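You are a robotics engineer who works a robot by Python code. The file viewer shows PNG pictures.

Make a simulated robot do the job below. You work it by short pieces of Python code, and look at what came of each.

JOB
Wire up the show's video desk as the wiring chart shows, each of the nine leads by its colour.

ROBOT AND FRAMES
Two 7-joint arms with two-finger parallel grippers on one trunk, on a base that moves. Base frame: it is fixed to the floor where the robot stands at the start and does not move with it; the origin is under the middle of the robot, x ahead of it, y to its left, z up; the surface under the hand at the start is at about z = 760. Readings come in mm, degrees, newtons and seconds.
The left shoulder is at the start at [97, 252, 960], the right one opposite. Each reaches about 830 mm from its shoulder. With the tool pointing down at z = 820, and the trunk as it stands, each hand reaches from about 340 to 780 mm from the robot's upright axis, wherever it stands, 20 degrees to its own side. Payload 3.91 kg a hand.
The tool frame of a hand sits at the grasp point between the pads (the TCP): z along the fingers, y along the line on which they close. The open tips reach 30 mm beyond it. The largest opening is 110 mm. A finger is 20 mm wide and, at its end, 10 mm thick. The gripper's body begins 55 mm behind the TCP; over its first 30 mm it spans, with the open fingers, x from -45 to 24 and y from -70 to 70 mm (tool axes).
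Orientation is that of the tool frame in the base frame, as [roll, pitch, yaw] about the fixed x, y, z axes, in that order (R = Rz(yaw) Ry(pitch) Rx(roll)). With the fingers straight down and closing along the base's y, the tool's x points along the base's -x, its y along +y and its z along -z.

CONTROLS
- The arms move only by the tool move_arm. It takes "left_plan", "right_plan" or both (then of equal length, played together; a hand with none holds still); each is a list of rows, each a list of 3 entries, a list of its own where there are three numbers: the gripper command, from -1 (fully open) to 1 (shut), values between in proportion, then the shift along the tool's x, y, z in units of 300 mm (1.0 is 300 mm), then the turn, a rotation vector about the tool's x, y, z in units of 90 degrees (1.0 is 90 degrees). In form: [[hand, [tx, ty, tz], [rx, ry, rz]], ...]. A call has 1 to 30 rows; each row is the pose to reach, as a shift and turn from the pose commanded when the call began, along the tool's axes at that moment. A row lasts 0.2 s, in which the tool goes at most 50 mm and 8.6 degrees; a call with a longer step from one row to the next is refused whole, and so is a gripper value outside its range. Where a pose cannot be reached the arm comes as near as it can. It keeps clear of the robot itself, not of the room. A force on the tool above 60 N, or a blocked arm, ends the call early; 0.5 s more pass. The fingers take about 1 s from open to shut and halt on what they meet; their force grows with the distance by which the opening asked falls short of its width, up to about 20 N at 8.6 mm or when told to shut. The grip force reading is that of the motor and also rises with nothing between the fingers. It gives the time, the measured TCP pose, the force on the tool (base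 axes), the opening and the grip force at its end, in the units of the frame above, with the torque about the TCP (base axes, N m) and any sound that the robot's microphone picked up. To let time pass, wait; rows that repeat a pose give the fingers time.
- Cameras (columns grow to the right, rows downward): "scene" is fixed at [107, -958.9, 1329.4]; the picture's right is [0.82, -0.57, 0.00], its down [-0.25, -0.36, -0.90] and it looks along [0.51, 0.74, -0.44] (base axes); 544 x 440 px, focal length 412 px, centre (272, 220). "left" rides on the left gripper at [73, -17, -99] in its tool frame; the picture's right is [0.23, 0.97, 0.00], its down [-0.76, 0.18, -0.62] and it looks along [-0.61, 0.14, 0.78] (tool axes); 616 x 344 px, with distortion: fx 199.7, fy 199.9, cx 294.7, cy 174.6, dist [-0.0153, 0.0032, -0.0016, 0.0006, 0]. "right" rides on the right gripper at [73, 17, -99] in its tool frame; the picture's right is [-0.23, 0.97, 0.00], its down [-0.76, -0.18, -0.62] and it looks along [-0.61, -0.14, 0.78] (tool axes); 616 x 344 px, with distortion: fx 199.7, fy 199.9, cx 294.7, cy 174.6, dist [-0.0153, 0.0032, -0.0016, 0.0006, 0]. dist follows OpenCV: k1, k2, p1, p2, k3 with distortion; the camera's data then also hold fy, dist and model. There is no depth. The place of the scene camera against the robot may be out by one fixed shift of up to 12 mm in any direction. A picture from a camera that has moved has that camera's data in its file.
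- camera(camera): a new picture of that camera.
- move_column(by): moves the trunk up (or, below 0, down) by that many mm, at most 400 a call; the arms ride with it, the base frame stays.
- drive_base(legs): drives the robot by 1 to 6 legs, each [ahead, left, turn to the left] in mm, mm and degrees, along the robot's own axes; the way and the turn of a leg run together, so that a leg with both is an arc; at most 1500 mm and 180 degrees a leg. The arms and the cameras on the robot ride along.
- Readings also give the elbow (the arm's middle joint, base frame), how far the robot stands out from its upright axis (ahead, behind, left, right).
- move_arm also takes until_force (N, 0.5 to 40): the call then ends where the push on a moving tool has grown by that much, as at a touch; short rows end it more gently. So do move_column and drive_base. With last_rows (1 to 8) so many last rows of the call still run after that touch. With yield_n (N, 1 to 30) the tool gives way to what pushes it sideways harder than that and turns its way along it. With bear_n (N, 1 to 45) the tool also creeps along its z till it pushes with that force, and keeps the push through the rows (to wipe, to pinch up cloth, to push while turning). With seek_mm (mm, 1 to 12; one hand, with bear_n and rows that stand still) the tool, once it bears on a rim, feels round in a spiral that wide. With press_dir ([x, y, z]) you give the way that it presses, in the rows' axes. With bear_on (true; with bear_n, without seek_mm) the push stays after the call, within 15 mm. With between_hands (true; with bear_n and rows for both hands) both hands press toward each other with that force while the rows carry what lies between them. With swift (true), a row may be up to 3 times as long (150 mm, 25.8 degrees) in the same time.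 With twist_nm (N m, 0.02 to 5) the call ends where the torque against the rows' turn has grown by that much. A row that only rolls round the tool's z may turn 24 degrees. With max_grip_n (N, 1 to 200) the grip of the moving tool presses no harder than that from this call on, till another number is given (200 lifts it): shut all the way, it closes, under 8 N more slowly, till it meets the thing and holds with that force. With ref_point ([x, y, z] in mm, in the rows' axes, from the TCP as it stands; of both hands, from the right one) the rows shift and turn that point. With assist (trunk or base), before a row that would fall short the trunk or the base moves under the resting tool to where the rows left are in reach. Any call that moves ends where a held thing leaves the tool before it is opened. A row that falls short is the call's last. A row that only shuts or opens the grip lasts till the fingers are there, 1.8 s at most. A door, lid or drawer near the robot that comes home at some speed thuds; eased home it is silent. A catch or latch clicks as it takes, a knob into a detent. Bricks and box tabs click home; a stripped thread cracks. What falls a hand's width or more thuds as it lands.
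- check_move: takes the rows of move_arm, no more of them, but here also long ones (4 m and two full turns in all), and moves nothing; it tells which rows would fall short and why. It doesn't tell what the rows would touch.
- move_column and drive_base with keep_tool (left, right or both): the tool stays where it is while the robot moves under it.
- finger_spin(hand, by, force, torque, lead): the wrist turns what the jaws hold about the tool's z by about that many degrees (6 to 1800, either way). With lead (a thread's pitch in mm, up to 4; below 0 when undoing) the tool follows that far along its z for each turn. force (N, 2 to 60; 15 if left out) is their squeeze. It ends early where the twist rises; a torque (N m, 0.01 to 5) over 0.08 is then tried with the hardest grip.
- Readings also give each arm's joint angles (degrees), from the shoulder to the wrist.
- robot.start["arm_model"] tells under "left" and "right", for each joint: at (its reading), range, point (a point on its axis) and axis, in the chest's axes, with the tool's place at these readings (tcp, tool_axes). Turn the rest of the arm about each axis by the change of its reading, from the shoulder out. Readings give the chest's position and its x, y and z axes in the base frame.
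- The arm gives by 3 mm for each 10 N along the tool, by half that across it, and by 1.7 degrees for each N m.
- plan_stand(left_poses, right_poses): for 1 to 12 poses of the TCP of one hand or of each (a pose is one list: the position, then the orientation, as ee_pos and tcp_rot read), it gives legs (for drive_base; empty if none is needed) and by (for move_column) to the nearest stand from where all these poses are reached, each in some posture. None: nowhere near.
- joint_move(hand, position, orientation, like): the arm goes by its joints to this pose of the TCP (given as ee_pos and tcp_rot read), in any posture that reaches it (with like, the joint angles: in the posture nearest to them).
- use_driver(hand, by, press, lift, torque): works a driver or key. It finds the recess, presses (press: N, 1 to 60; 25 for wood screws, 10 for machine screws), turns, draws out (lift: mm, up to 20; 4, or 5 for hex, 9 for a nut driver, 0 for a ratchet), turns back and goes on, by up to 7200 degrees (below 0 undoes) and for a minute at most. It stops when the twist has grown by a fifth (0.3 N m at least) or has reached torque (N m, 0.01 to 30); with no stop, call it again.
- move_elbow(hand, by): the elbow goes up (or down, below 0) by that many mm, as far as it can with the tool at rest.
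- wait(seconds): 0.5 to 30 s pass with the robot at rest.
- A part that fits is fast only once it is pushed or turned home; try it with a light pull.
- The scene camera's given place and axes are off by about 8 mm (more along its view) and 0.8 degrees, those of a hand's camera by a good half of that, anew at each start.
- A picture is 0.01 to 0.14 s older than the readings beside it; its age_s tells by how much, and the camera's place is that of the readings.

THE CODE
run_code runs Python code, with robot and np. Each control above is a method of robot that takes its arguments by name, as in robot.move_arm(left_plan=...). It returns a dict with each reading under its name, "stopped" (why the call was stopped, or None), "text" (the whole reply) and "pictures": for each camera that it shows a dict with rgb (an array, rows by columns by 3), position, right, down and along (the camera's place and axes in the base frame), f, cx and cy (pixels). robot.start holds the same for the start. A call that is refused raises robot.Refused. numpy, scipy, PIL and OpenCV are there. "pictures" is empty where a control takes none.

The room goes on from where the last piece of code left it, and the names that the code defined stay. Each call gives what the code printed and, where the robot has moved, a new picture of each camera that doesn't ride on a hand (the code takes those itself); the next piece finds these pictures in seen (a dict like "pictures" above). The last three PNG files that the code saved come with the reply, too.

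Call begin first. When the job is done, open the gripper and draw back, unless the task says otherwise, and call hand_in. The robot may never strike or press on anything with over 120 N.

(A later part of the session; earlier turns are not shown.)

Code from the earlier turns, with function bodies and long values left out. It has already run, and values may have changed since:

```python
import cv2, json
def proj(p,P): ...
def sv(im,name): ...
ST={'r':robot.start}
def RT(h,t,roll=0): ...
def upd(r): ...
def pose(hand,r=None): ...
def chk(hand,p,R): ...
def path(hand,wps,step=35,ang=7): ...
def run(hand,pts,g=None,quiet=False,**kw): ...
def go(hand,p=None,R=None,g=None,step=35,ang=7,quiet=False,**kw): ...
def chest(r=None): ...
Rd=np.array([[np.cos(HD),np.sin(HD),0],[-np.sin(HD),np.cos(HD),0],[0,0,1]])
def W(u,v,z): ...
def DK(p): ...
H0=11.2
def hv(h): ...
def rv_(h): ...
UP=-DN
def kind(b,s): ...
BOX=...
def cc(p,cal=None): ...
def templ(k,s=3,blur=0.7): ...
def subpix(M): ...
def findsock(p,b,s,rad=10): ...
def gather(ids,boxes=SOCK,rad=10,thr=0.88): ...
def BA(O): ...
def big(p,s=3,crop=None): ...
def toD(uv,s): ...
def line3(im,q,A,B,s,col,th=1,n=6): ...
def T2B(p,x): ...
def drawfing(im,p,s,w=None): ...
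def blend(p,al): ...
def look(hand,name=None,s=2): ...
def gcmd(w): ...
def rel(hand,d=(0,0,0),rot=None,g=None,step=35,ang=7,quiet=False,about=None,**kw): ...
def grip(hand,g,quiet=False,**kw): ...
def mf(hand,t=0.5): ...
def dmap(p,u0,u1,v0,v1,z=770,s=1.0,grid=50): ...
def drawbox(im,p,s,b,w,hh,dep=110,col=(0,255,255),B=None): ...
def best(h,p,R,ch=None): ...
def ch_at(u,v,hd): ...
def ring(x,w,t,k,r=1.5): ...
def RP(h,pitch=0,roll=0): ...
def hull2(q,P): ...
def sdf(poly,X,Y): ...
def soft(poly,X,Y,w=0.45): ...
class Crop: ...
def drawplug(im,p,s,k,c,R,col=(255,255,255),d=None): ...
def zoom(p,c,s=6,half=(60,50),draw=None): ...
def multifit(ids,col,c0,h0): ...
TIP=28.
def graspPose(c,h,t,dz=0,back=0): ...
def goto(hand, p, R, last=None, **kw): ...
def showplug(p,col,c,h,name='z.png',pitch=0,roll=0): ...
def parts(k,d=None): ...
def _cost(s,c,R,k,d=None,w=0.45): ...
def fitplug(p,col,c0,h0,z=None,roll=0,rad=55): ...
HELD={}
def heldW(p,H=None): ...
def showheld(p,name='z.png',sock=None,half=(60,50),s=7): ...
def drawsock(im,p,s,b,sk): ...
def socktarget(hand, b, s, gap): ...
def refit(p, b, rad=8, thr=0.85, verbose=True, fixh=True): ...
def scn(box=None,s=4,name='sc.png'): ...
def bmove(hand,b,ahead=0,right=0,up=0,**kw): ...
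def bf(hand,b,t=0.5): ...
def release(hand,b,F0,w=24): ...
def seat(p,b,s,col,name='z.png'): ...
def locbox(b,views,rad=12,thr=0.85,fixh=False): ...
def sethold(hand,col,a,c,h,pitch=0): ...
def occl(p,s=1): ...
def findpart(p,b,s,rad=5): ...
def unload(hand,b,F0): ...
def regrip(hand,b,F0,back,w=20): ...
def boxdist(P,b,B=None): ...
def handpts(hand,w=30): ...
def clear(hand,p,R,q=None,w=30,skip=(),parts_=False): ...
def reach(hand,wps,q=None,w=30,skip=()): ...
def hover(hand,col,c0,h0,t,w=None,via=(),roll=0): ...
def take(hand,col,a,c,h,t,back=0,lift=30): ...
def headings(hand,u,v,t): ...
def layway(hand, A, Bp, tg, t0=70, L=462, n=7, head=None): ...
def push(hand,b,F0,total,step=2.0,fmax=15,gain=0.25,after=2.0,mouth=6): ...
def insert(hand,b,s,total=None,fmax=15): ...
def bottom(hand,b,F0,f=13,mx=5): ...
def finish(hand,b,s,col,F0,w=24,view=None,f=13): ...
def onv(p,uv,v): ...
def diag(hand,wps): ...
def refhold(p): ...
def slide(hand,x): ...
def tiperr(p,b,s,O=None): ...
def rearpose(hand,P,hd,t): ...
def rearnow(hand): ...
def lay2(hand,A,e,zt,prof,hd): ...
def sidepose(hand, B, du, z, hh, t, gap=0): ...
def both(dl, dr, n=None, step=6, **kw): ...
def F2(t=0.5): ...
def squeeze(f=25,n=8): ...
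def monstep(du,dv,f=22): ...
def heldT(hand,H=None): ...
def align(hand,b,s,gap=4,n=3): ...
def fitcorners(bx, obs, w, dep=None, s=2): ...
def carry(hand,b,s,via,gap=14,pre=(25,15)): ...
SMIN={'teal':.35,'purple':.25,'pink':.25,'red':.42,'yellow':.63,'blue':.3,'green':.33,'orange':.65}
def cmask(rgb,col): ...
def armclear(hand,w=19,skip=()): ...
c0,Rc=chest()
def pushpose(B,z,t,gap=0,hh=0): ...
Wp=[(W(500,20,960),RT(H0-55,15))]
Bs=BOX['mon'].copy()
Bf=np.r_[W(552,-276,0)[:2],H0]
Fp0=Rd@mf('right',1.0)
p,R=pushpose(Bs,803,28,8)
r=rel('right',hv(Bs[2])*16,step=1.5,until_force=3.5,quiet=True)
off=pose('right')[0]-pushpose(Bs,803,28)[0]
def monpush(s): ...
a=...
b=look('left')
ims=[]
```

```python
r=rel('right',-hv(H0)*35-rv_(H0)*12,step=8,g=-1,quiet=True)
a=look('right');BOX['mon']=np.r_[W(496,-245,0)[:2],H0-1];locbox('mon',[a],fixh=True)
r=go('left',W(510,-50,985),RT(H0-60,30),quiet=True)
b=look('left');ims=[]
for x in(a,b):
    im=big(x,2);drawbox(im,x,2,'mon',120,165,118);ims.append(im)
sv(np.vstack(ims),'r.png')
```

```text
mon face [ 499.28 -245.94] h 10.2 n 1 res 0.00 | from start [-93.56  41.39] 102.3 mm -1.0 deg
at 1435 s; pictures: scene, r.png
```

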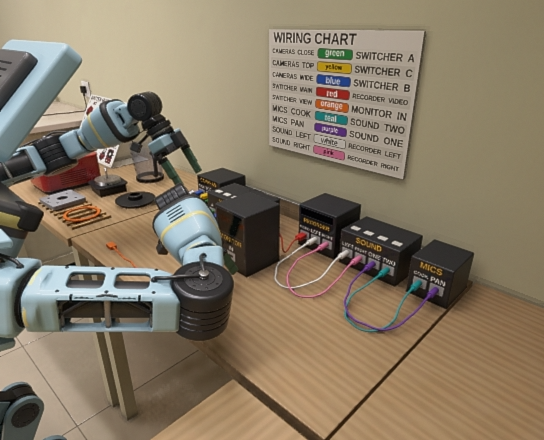

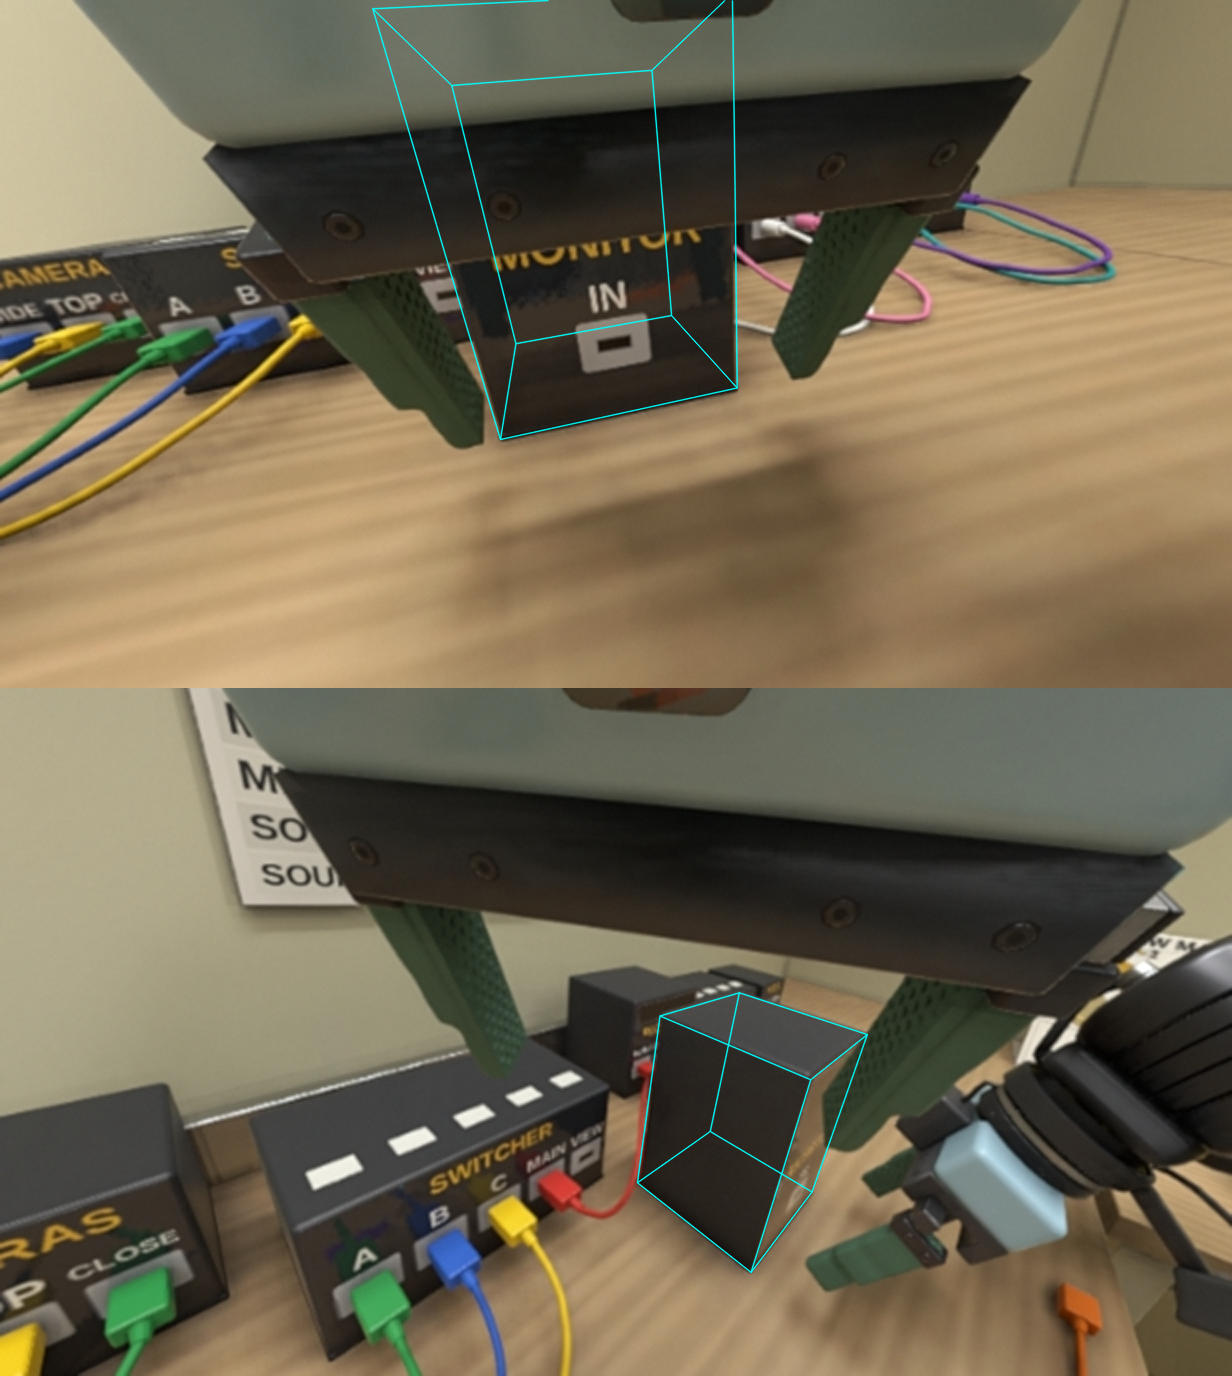

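```python
r=go('left',W(400,150,1010),RT(H0-30,25),quiet=True)
a,c,h=hover('right','orange',W(308,-337,0),H0-90,20,w=31,via=[(W(390,-300,900),RT(H0-20,24)),(W(330,-340,880),RT(H0-75,20))])
```

```text
reach err 0.0 margin 8.5 clear (41.4, 'mon', 'hand[-10  25  27]') [ 435. -257.  836.] q [ 138.   48. -108.  123.   86.  -97.  164.]
fit [ 308.38 -339.93  767.75] h -81.4 sc 0.61
reach err 0.0 margin 6.9 clear (131.1, 'mon', 'hand[  24   56 -130]') [ 309. -333.  807.] q [ 136.   49. -106.  122.   86.  -99.  165.]
fit [ 310.56 -339.41  767.75] h -81.8 sc 0.66
at 1443 s; pictures: scene, z.png
```

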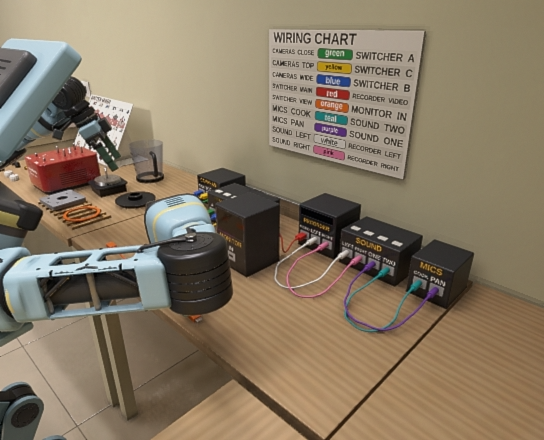

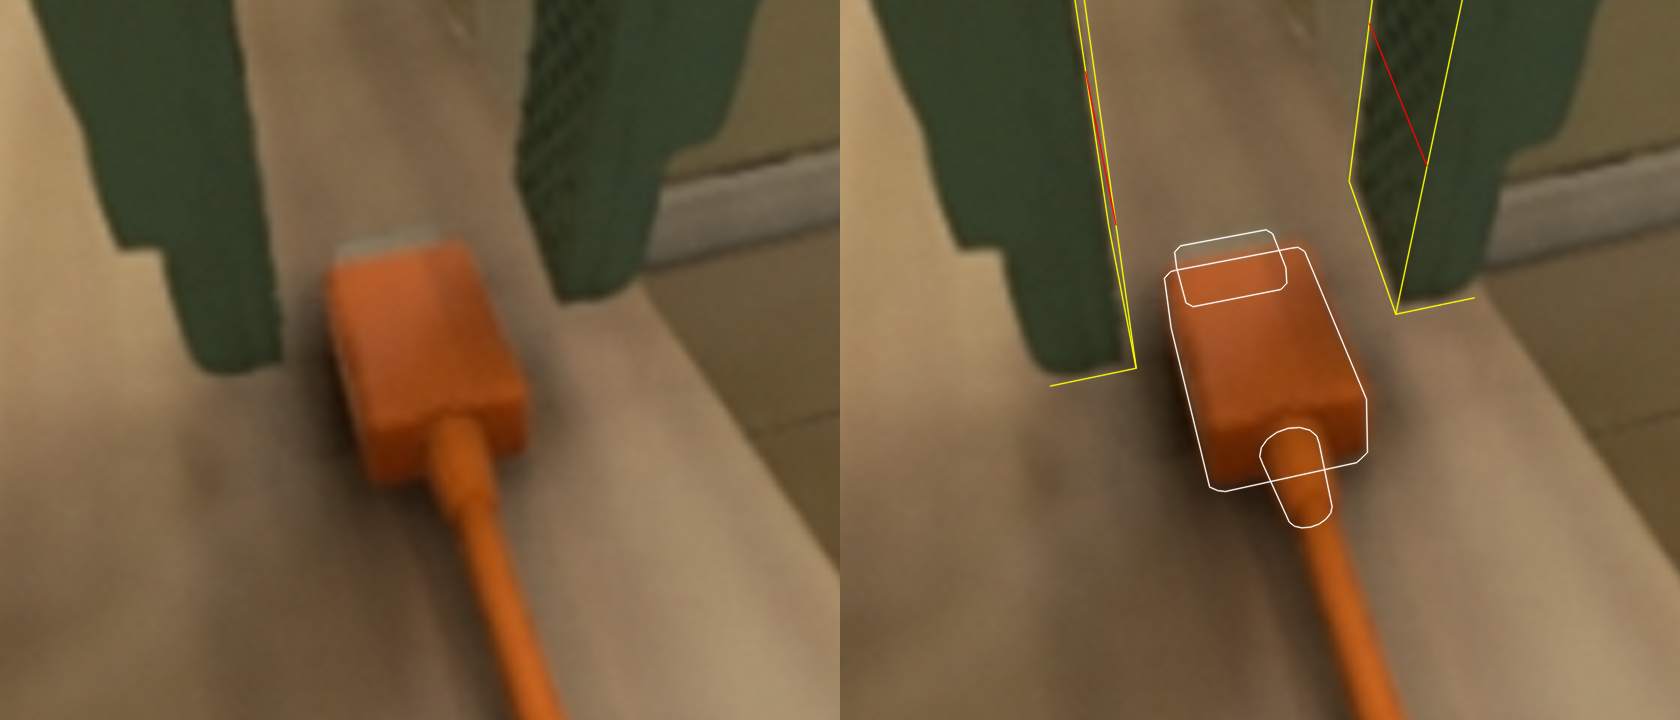

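```python
a=take('right','orange',a,c+hv(h)*0.5,h,20,lift=20)
pe,Re=graspPose(W(445,-690,768),H0-80,20,dz=6)
Wp=[(W(380,-400,830),RT(H0-75,20)),(W(440,-540,830),RT(H0-75,20)),(pe+UP*20,Re),(pe,Re)]
if 17<ST['r']['right_width']<21 and reach('right',Wp,w=19):
    r=run('right',path('right',Wp,step=12,ang=3),quiet=True)
    r=rel('right',[0,0,-10],step=1.5,until_force=2.5,quiet=True)
    grip('right',gcmd(32),quiet=True);HELD.pop('right')
    r=rel('right',UP*60,step=10,quiet=True)
    Wp=[(W(380,-600,950),RT(H0-10,20)),(W(330,-520,980),RT(H0+40,15))]
    if reach('right',Wp): run('right',path('right',Wp),quiet=True)
    r=go('left',W(330,120,1010),RT(H0-40,22),quiet=True)
    r=upd(robot.drive_base(legs=[[140,-40,0]]));print(r['robot x, y, heading'],r['stopped'],DK(np.array(r['chest position'])),DK(pose('right')[0]),DK(pose('left')[0]))
```

```text
touch True dz 0.4
in tool [ 2.18  0.26 25.41] dh 1.4 ahead 6.7
width 19.3
width 18.7
reach err 0.0 margin 13.7 clear (79.5, 'mon', 'hand[  79   19 -107]') [ 410. -470.  830.] q [127.  64. -96.  66.  73. -83.  84.]
t=1457.7 stopped=stopped in row 7 (right hand): the force on the tool changed by as much as was asked; the commanded pose now lies on the row's line, as far along as the tool got
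 right p=[569.2, -583.1, 791.1] rpy=[-179.8, 20.1, 111.2] F=[0.3, 0.6, 0.3] T=[0.01, 0.0, -0.03] w=18.7 gf=20.1 q=[128.5, 63.5, -100.5, 65.9, 74.3, -81.0, 85.0]
 extra: {"right joints allow a turn about the tool's z of": [90.0, -250.0], 'stopped in row 7 (right hand)': "the force on the tool changed by as much as was asked; the commanded pose now lies on the row's line, as far along as the tool got"}
reach err 0.0 margin 13.2 clear (235.7, 'mon', 'hand[  79   19 -107]') [ 438. -674.  863.] q [ 135.   81.  -72.  103.  102. -102.  -14.]
[20.6, -99.9, 11.5] None [  68.99 -101.02 1015.7 ] [ 463.65 -558.49  978.7 ] [ 465.21   80.57 1010.4 ]
at 1468 s; pictures: scene, z.png
```

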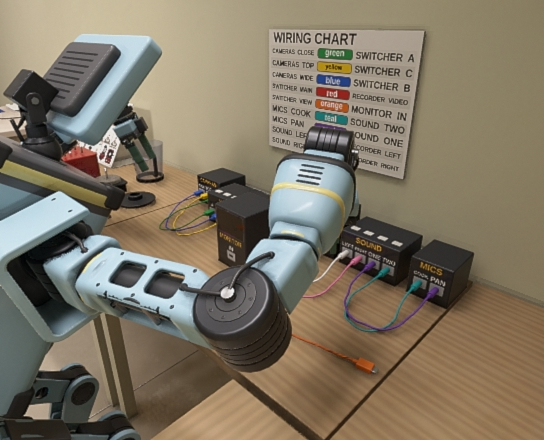

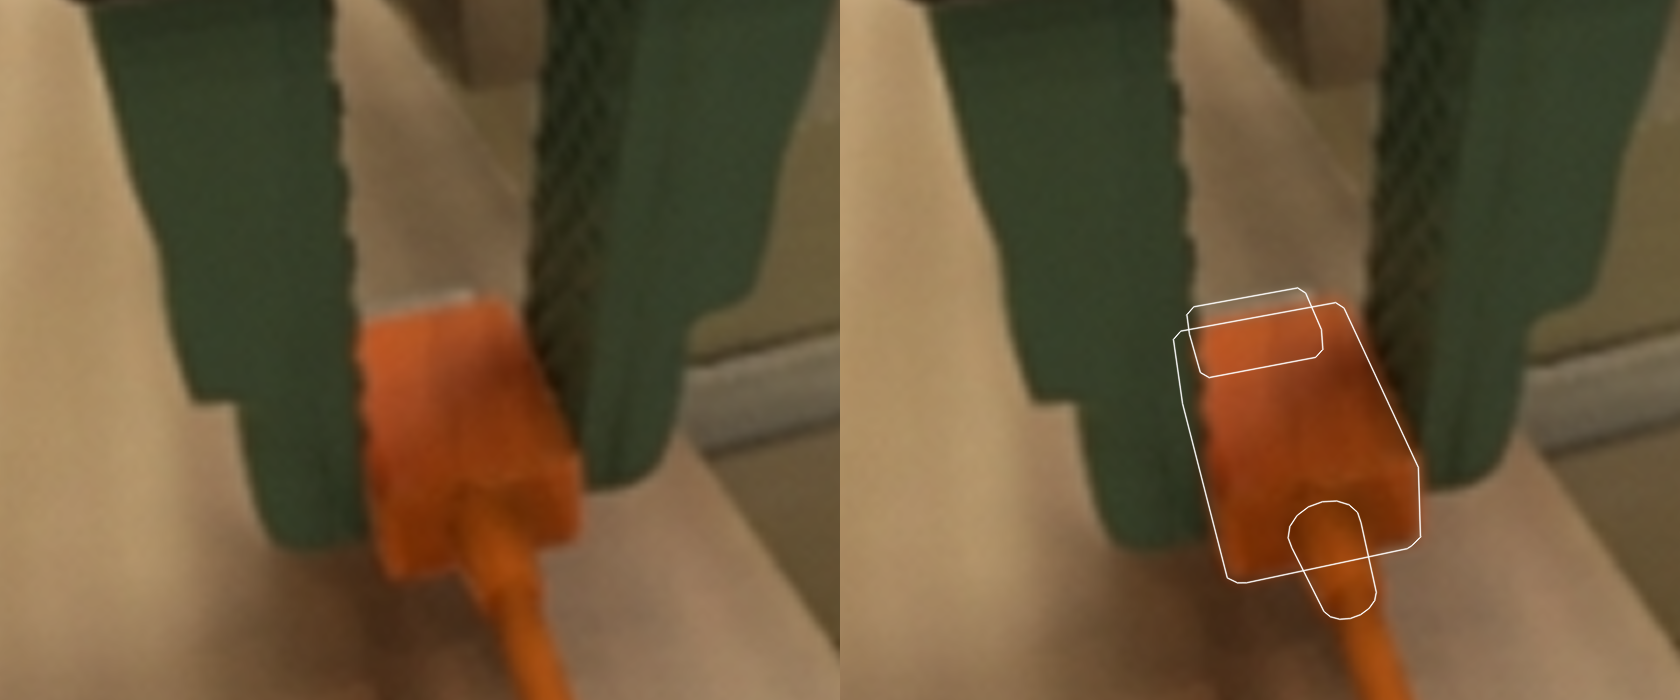

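```python
def sidepush(B,z,t,gap,du=58):
    R=RT(B[2]-90,t);P=np.r_[B[:2],z]+hv(B[2])*du-rv_(B[2])*(60+gap)
    return P-R@np.array([-10,0,TIP]),R
p,R=sidepush(BOX['mon'],795,28,14,du=55)
Wp=[(W(500,-40,930),RT(H0-80,28)),(p-hv(H0)*40+UP*20,R),(p,R)]
pe,Re=sidepush(np.r_[W(499,-278,0)[:2],BOX['mon'][2]],795,28,0,du=55)
if reach('left',Wp,w=0):
    print(best('left',pe,Re)[1:],chk('left',pe,Re)['text'][:80])
    grip('left',1.0,quiet=True)
    r=run('left',path('left',Wp[:2],step=20),quiet=True)
    a0=look('left','r0.png')
    r=run('left',path('left',Wp[2:],step=6),until_force=4)
    a=look('left');im=big(a,2);drawbox(im,a,2,'mon',120,165,118);sv(im,'r.png')
```

```text
reach err 0.0 margin 16.0 clear (13.8, 'mon', 'hand[-10 -10  27]') [ 516. -151.  835.] q [114.  14. -77.  83.  90. -73. -25.]
(np.float64(4.559271545143726e-13), np.float64(30.778899808457997)) every row is in reach
t=1475.9 stopped=None
 left p=[575.8, -40.9, 815.8] rpy=[179.8, 28.2, 100.1] F=[0.3, 0.6, -0.1] T=[-0.02, -0.02, 0.0] w=0.1 gf=15.3 q=[106.9, 12.4, -67.2, 83.7, 81.4, -80.2, -25.8]
 extra: {"left joints allow a turn about the tool's z of": [140.0, -200.0]}
at 1476 s; pictures: scene, r0.png, r.png
```

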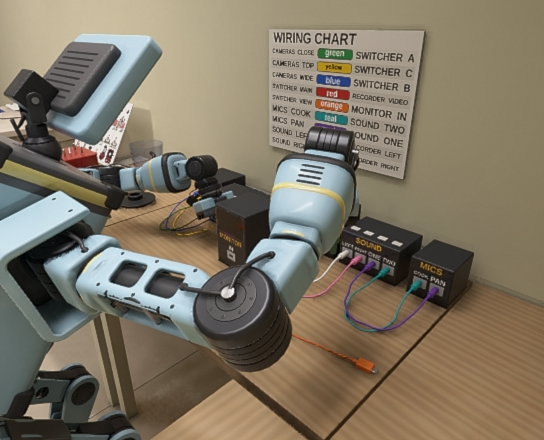

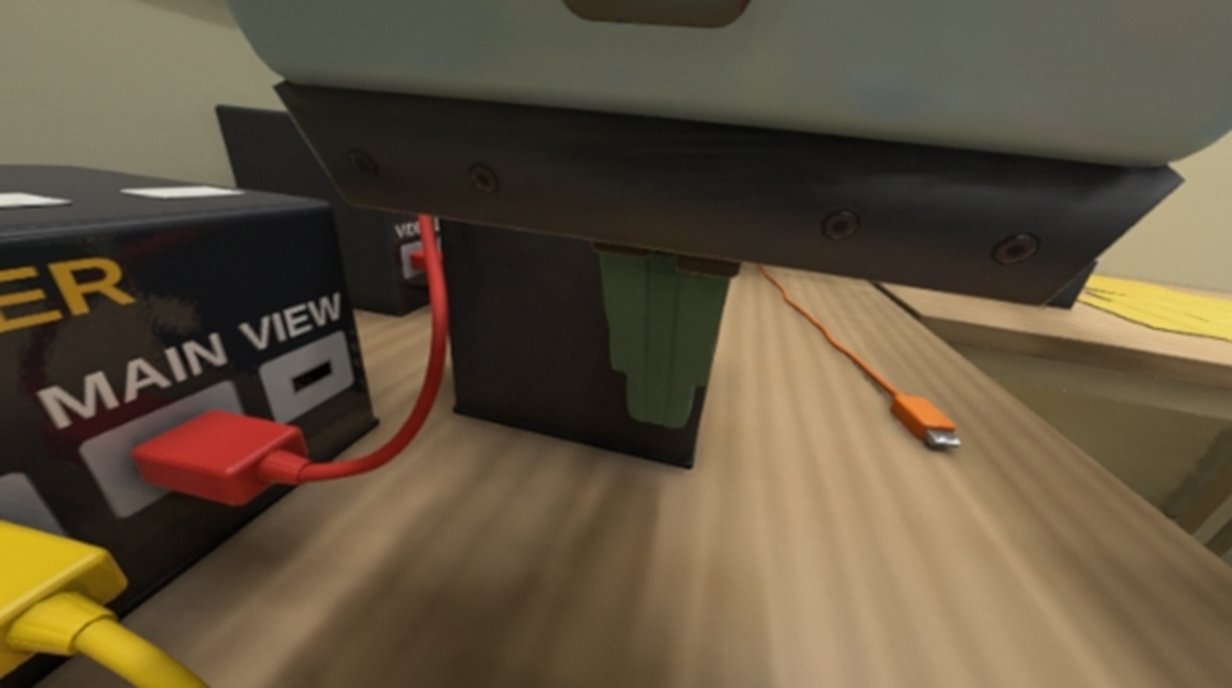

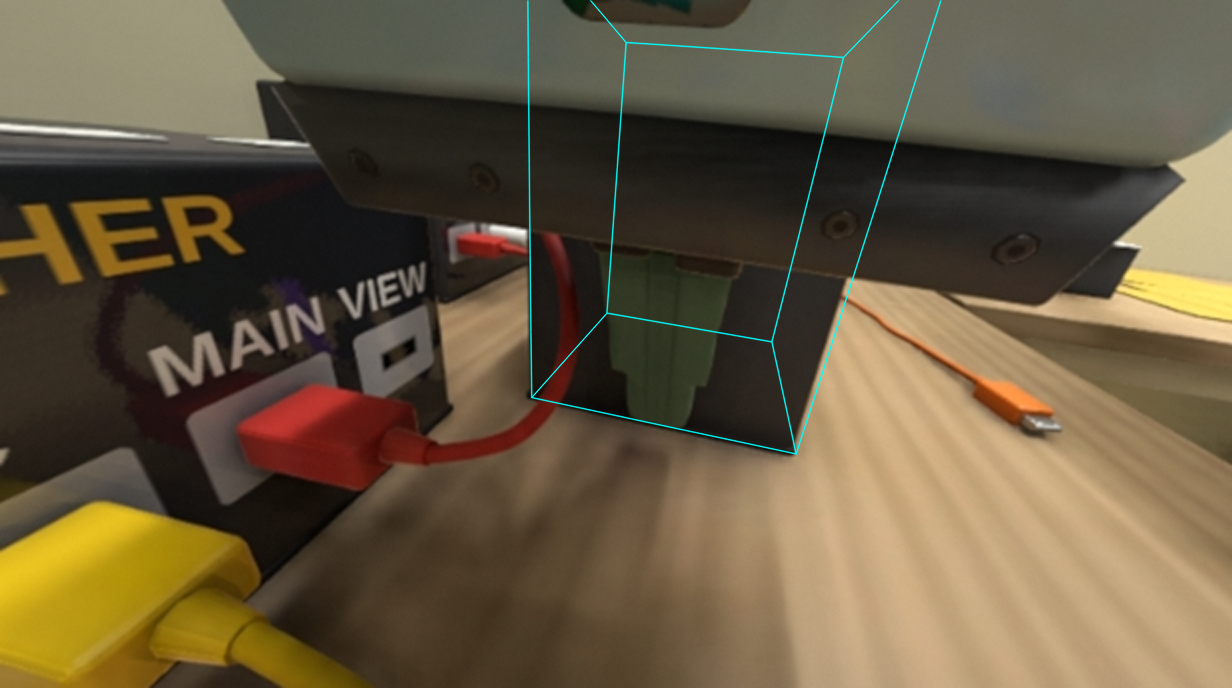

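```python
Fp0=Rd@mf('left',1.0)
r=rel('left',rv_(H0)*20,step=1.5,until_force=3.5,quiet=True);p0=pose('left')[0]
for k in range(2):
    r=rel('left',rv_(H0)*16,step=3,until_force=22,quiet=True);print(DK(pose('left')[0]-p0),(Rd@mf('left')-Fp0).round(1),r['stopped'])
r=rel('left',-rv_(H0)*15,step=5,quiet=True)
r=rel('left',-hv(H0)*45+UP*20-rv_(H0)*10,step=10,quiet=True)
BOX['mon'][:2]+=W(0,-30,0)[:2]
a=look('left');im=big(a,2);drawbox(im,a,2,'mon',120,165,118);sv(im,'r0.png')
Wp=[(W(480,-60,930),RT(H0-70,28)),(W(520,-60,1000),RT(H0-65,30))]
if reach('left',Wp,w=110): run('left',path('left',Wp[:1]),quiet=True);run('left',path('left',Wp[1:]),g=-1,quiet=True)
b=look('left');im=big(b,2);drawbox(im,b,2,'mon',120,165,118);sv(im,'r.png')
```

```text
t=1480.5 stopped=stopped in row 13 (left hand): the force on the tool changed by as much as was asked; the commanded pose now lies on the row's line, as far along as the tool got
 left p=[577.1, -53.6, 816.3] rpy=[179.8, 27.8, 100.2] F=[-0.3, 3.9, -0.7] T=[0.04, 0.0, 0.01] w=0.1 gf=15.6 q=[108.2, 10.7, -68.6, 82.1, 81.7, -79.4, -25.2]
 extra: {"left joints allow a turn about the tool's z of": [140.0, -200.0], 'stopped in row 13 (left hand)': "the force on the tool changed by as much as was asked; the commanded pose now lies on the row's line, as far along as the tool got"}
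[  0.4 -11.9   0.1] [ 0.4 10.5  0. ] None
[  2.19 -27.55   1.3 ] [ 0.2 11.9 -0.4] None
reach err 0.0 margin 29.1 clear (37.8, 'mon', 'hand[-10  55  27]') [ 507. -159.  848.] q [128.  29. -65. 104.  93. -86.  11.]
at 1491 s; pictures: scene, r0.png, r.png
```

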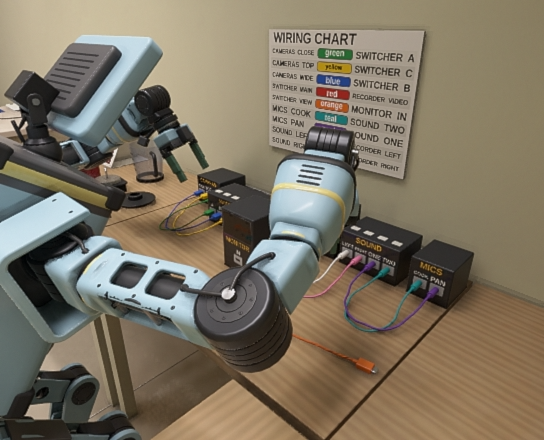

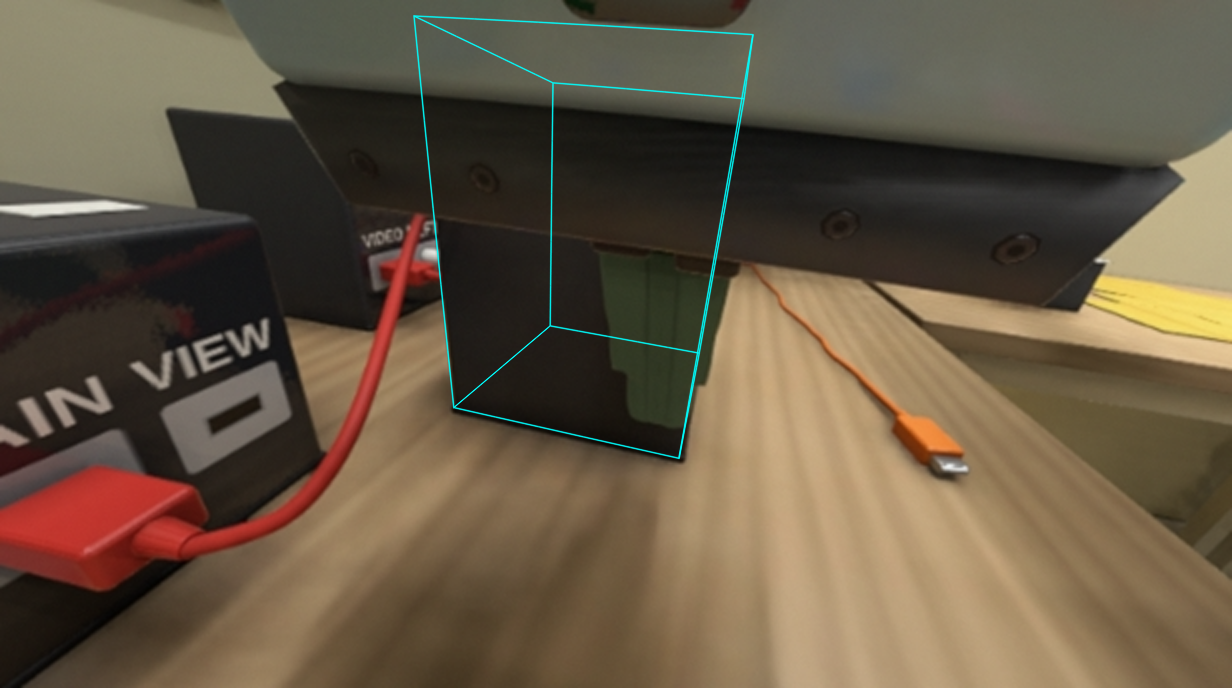

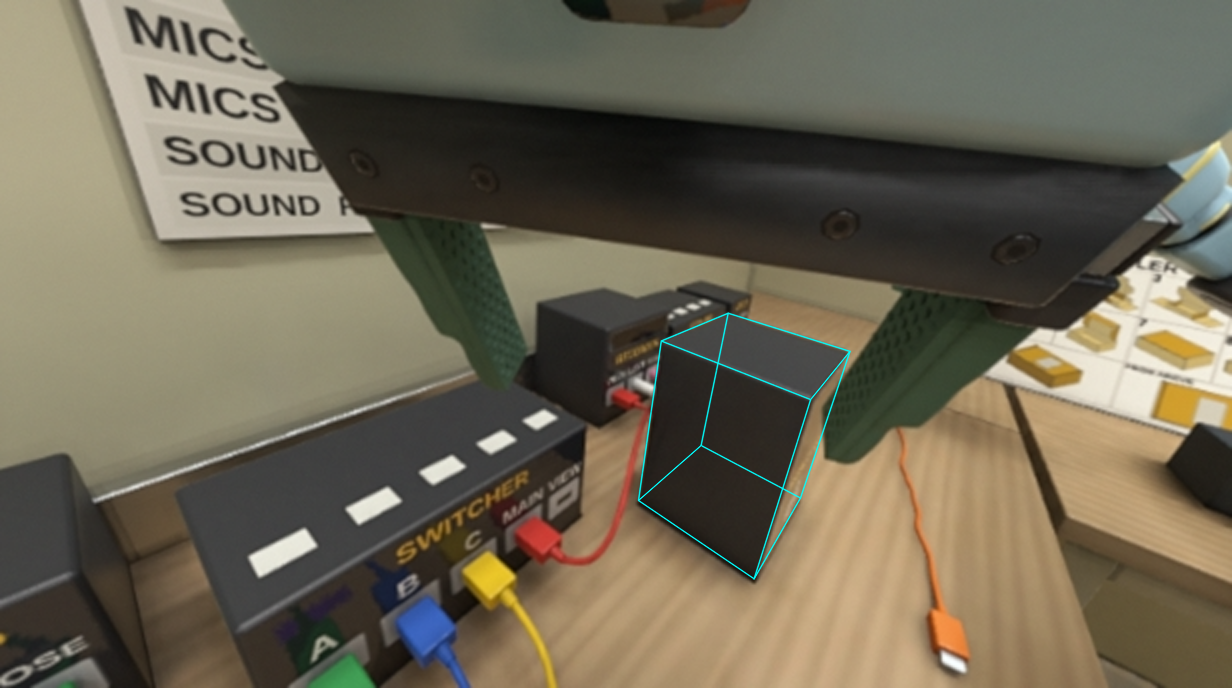

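```python
Wp=[(W(600,-110,1010),RT(H0-30,5))]
if reach('left',Wp,w=110): run('left',path('left',Wp),quiet=True)
b2=look('left','r.png')
from scipy.ndimage import map_coordinates
def trace(views,col,vs,ur,zr):
    Ms=[cv2.GaussianBlur(cmask(p['rgb'],col).astype(np.float32),(0,0),0.8) for p in views]
    for v in vs:
        U,Z=np.meshgrid(np.arange(*ur,1.5),np.arange(*zr,1.5));P=np.stack([U,np.full_like(U,v),Z],-1)@Rd
        S=[]
        for p,M in zip(views,Ms):
            uv=proj(cc(p),P);S.append(map_coordinates(M,[uv[...,1],uv[...,0]],order=1))
        S=np.sort(np.array(S),0);sc=S[-1]*S[-2]*(0.3+S[-3]);i=np.unravel_index(sc.argmax(),sc.shape)
        print(v,U[i],Z[i],round(float(sc[i]),2))
trace([a,b,b2],'red',range(-110,-240,-12),(540,640),(765,930))
```

```text
reach err 0.0 margin 12.3 clear (72.1, 'mon', 'hand[-10 -65  27]') [ 600. -110. 1010.] q [ 142.    1.  -81.   56.   97. -103.   27.]
-110 637.5 795.0 1.26
-122 583.5 811.5 0.81
-134 583.5 822.0 0.85
-146 588.0 828.0 0.96
-158 594.0 834.0 0.94
-170 600.0 840.0 0.93
-182 607.5 838.5 0.9
-194 613.5 837.0 0.83
-206 619.5 838.5 0.79
-218 627.0 829.5 0.66
-230 633.0 826.5 0.49
at 1493 s; pictures: scene, r.png
```

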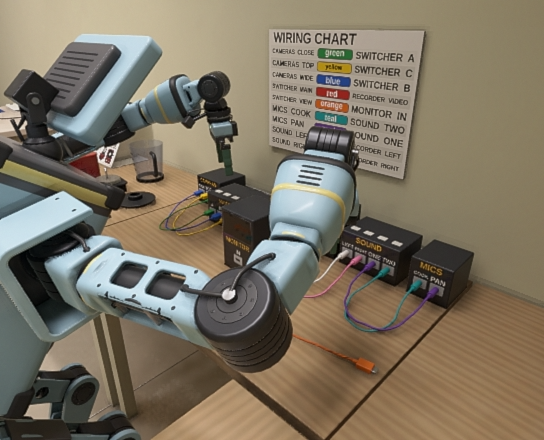

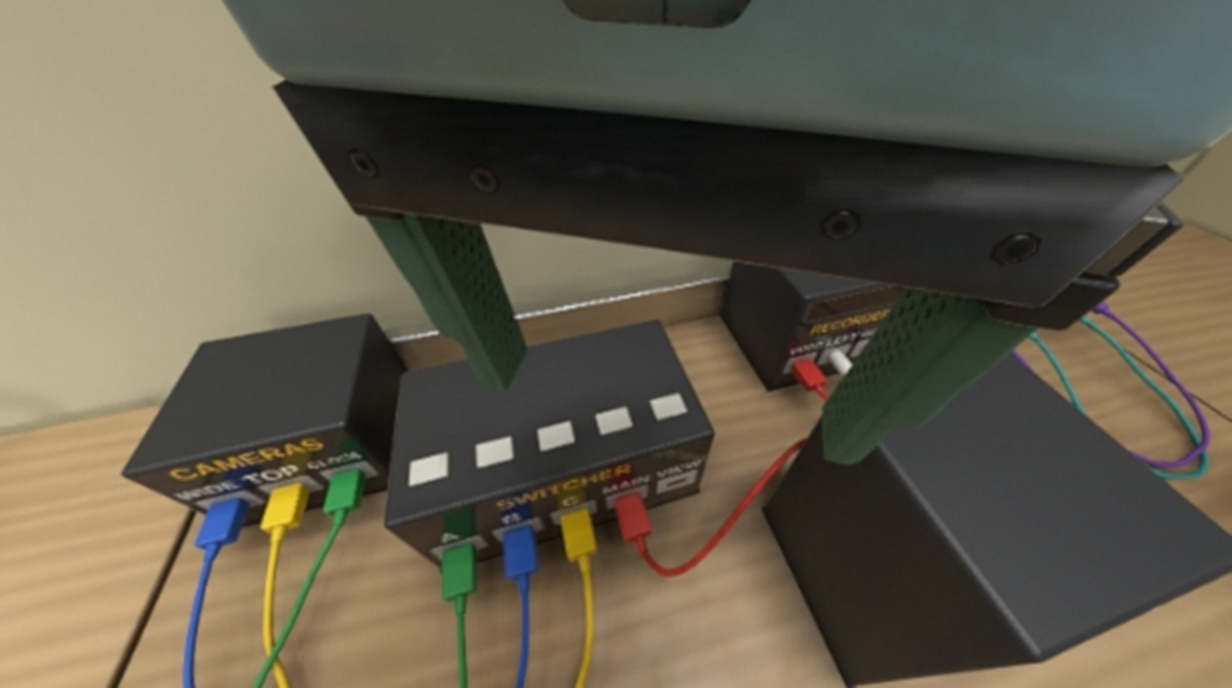

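```python
SMIN['orange']=0.58
P=onv(cc(b),(616-948/2,344-630/2),0);o=DK(cc(b)['position']);d=P-o;cL=o+d*(768-o[2])/d[2];print(cL)
cL,hL,sc=fitplug(b,'orange',W(*cL),H0+100);print(DK(cL),hL-H0,sc)
r=run('left',path('left',[(W(540,20,1020),RT(H0-30,15)),(W(420,200,1000),RT(H0-30,25))]),quiet=True)
a,c,h=hover('right','orange',cL,hL,17,w=30,via=[(W(400,-420,920),RT(H0+85,17))])
```

```text
[ 372.61 -270.34  768.  ]
[ 373.13 -268.17  767.75] 98.571988258731 0.24732531151403178
reach err 0.0 margin 7.8 clear (59.3, 'mon', 'hand[-10 -54 -57]') [ 386. -339.  877.] q [115.  58. -85. 136.  89. -75. -22.]
fit [ 369.99 -268.74  767.75] h 111.0 sc 0.67
reach err 0.0 margin 7.7 clear (61.6, 'mon', 'hand[  24  -56 -105]') [ 373. -274.  823.] q [118.  59. -89. 136.  90. -73. -23.]
fit [ 369.67 -267.89  767.75] h 111.3 sc 0.72
at 1501 s; pictures: scene, z.png
```

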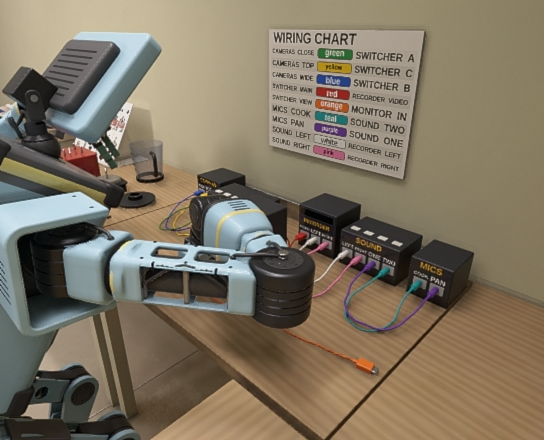

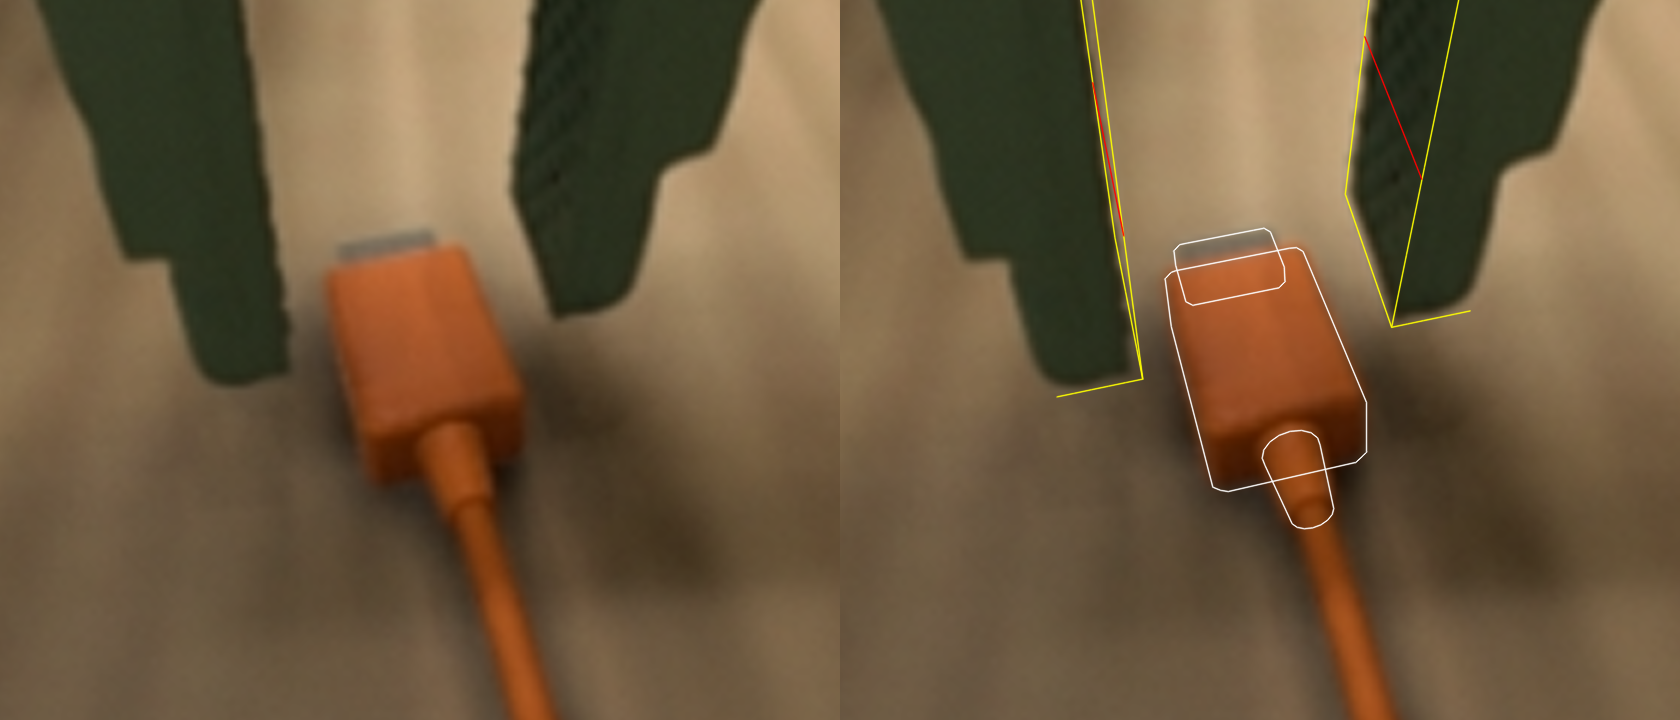

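```python
a=take('right','orange',a,c+hv(h)*0.3,h,17,back=0.5,lift=25);x=refhold(a);slide('right',x*0.6);sv(showheld(a,None),'z0.png')
tg=socktarget('right','sw','V',7)
Wp=[(W(410,-190,870),RT(H0+80,17)),(W(470,-125,920),RT(H0+40,17)),(W(550,-125,930),RT(H0+10,17)),(tg[0]+UP*85,tg[1])]
if 17<ST['r']['right_width']<21 and reach('right',Wp+[tg],w=23):
    for w_ in Wp:
        r=run('right',path('right',[w_],step=14,ang=4),quiet=True);armclear('right')
    r=upd(robot.move_elbow(hand='right',by=40));armclear('right')
    a=look('right','r.png');print(tiperr(a,'sw','V')[:3])
```

```text
touch True dz -0.5
in tool [ 0.8   0.31 25.15] dh -0.2 ahead 6.5
width 19.2
width 19.2
slide in hand -0.8
reach err 0.0 margin 8.5 clear (12.4, 'mon', 'hand[  24  -56 -105]') [ 605. -148.  825.] q [129.  17. -95.  87.  78. -80.  70.]
elbow [ 355.28 -550.8  1024.3 ] (38.7, 'mon', 'hand[-10 -54 -57]')
elbow [ 395.04 -462.74 1067.9 ] (52.9, 'mon', 'hand[ 24 -54 -57]')
elbow [ 404.95 -431.78 1080.4 ] (58.2, 'mon', 'hand[ 24 -54 -57]')
elbow [ 409.67 -421.3  1068.2 ] (31.3, 'sw', 'hand[-10  19  27]')
elbow [ 398.17 -415.55 1108.6 ] (31.7, 'sw', 'hand[-10  19  27]')
(array([  5.76,  -0.67, -84.93]), array([0.02, 0.2 , 0.11]), 1)
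at 1515 s; pictures: scene, z.png, z0.png, r.png
```

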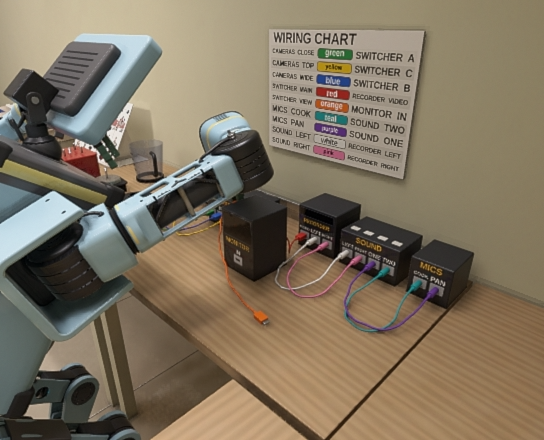

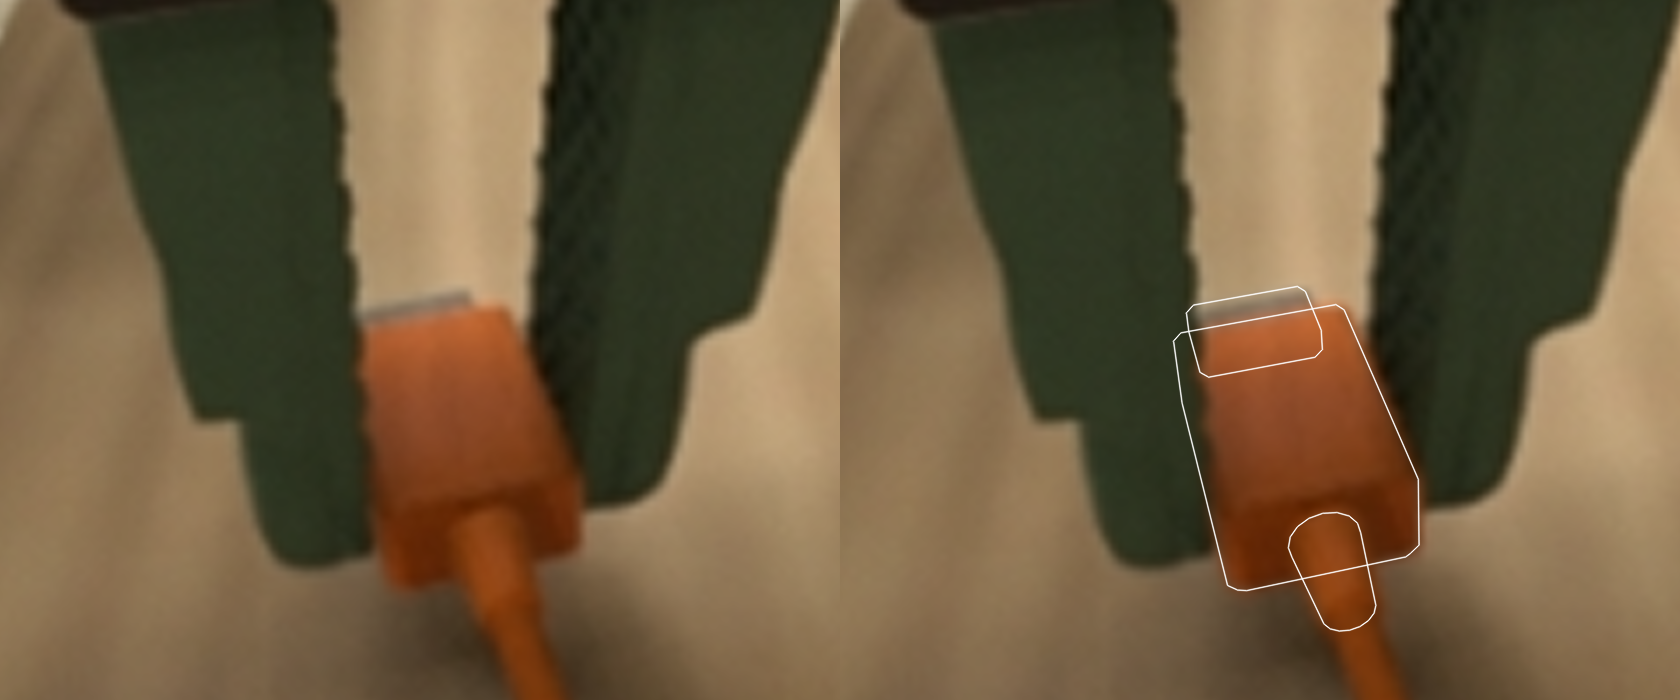

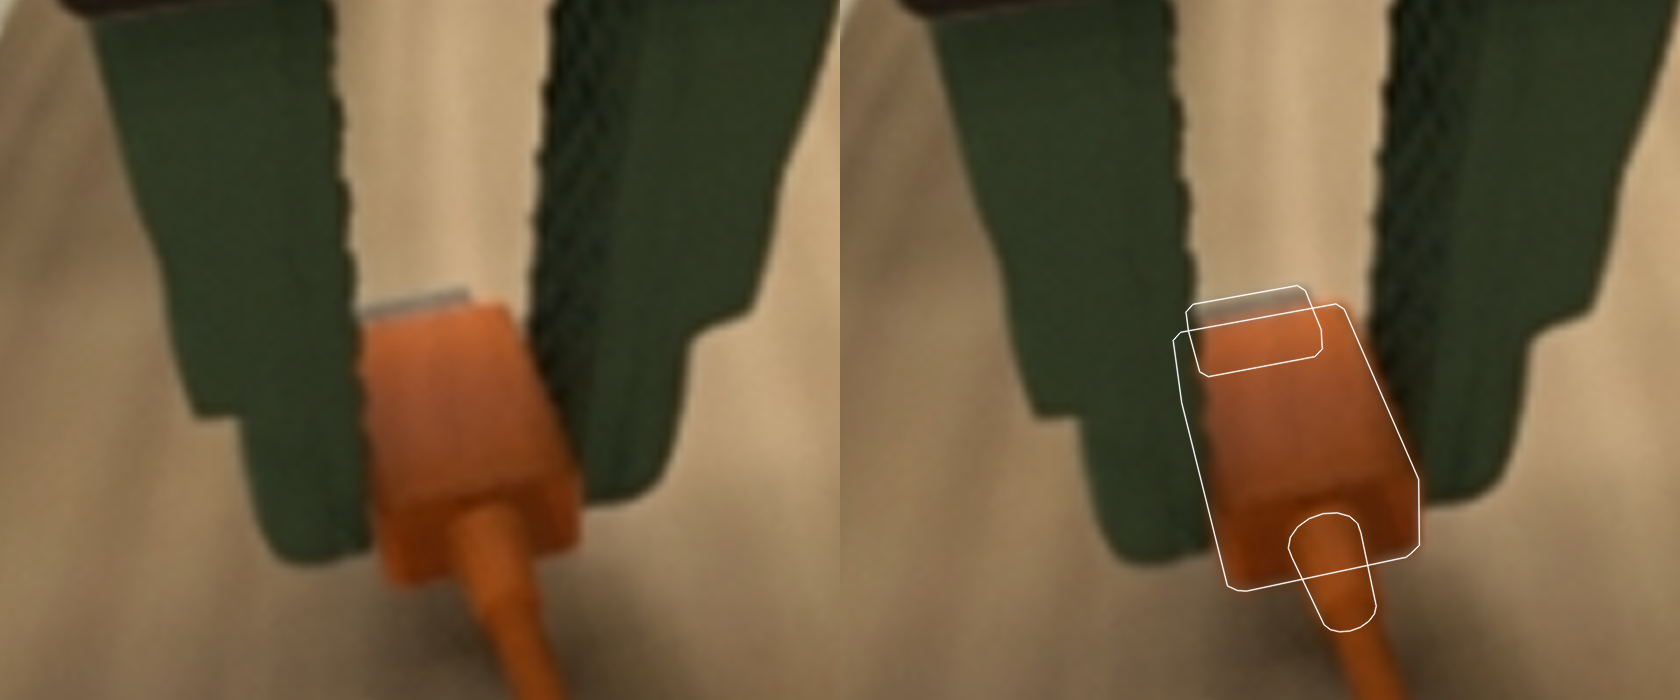

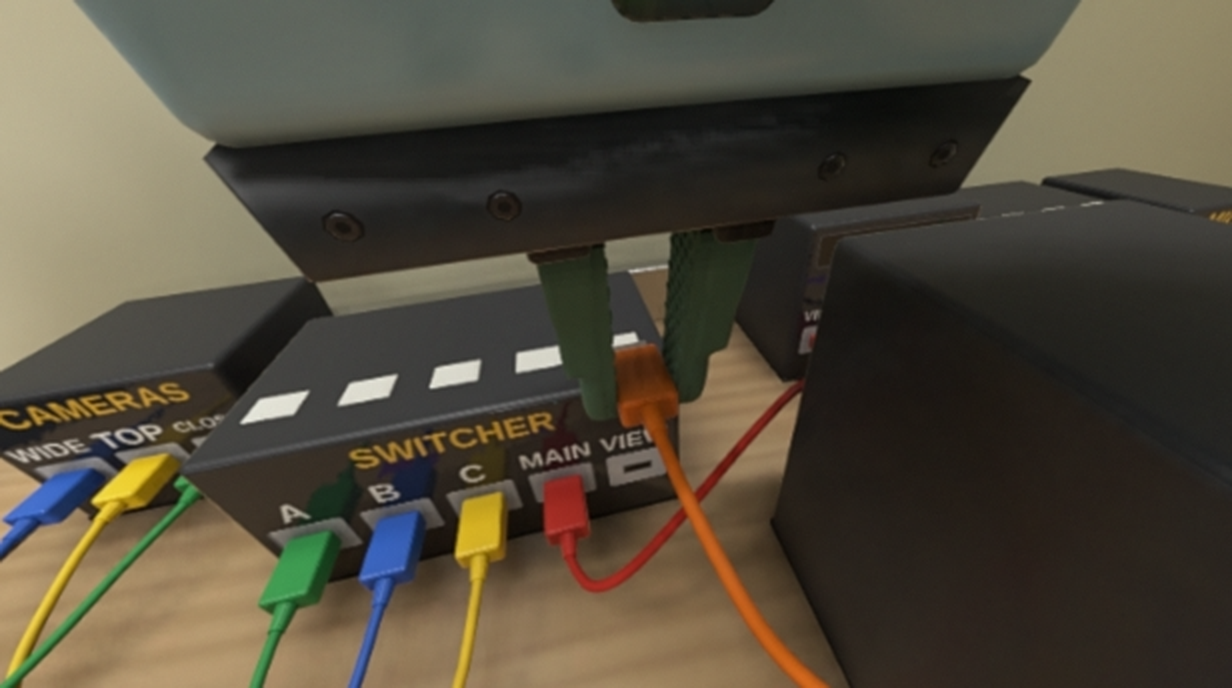

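```python
bmove('right','sw',-1.5,0,0,quiet=True)
for dz in(25,25,20,15):
    r=bmove('right','sw',0,0,-dz,step=5,until_force=5,quiet=True);cl=armclear('right',skip=('sw',));print(mf('right').round(1))
    if r['stopped'] or cl<6: break
a=look('right','r.png');print(tiperr(a,'sw','V')[:3]);showheld(a,sock=('sw','V'))
```

```text
elbow [ 400.22 -419.12 1099.8 ] (17.2, 'mon', 'hand[ 24 -54 -57]')
[ 0.4 -0.3 -0.1]
elbow [ 403.9 -417.5 1091.2] (14.9, 'mon', 'hand[ 24 -54 -70]')
[-0.   0.3  0.1]
elbow [ 407.6  -415.79 1082.6 ] (10.7, 'mon', 'hand[ 24 -56 -85]')
[-0.6  0.1 -0. ]
elbow [ 409.04 -418.83 1072.2 ] (12.7, 'mon', 'hand[  24  -56 -105]')
[ 0.3 -0.2  0.3]
(array([ 9.19,  0.24, -1.49]), array([-0.04,  0.13,  0.11]), 'part 0.98 0.24')
at 1524 s; pictures: scene, r.png, z.png
```

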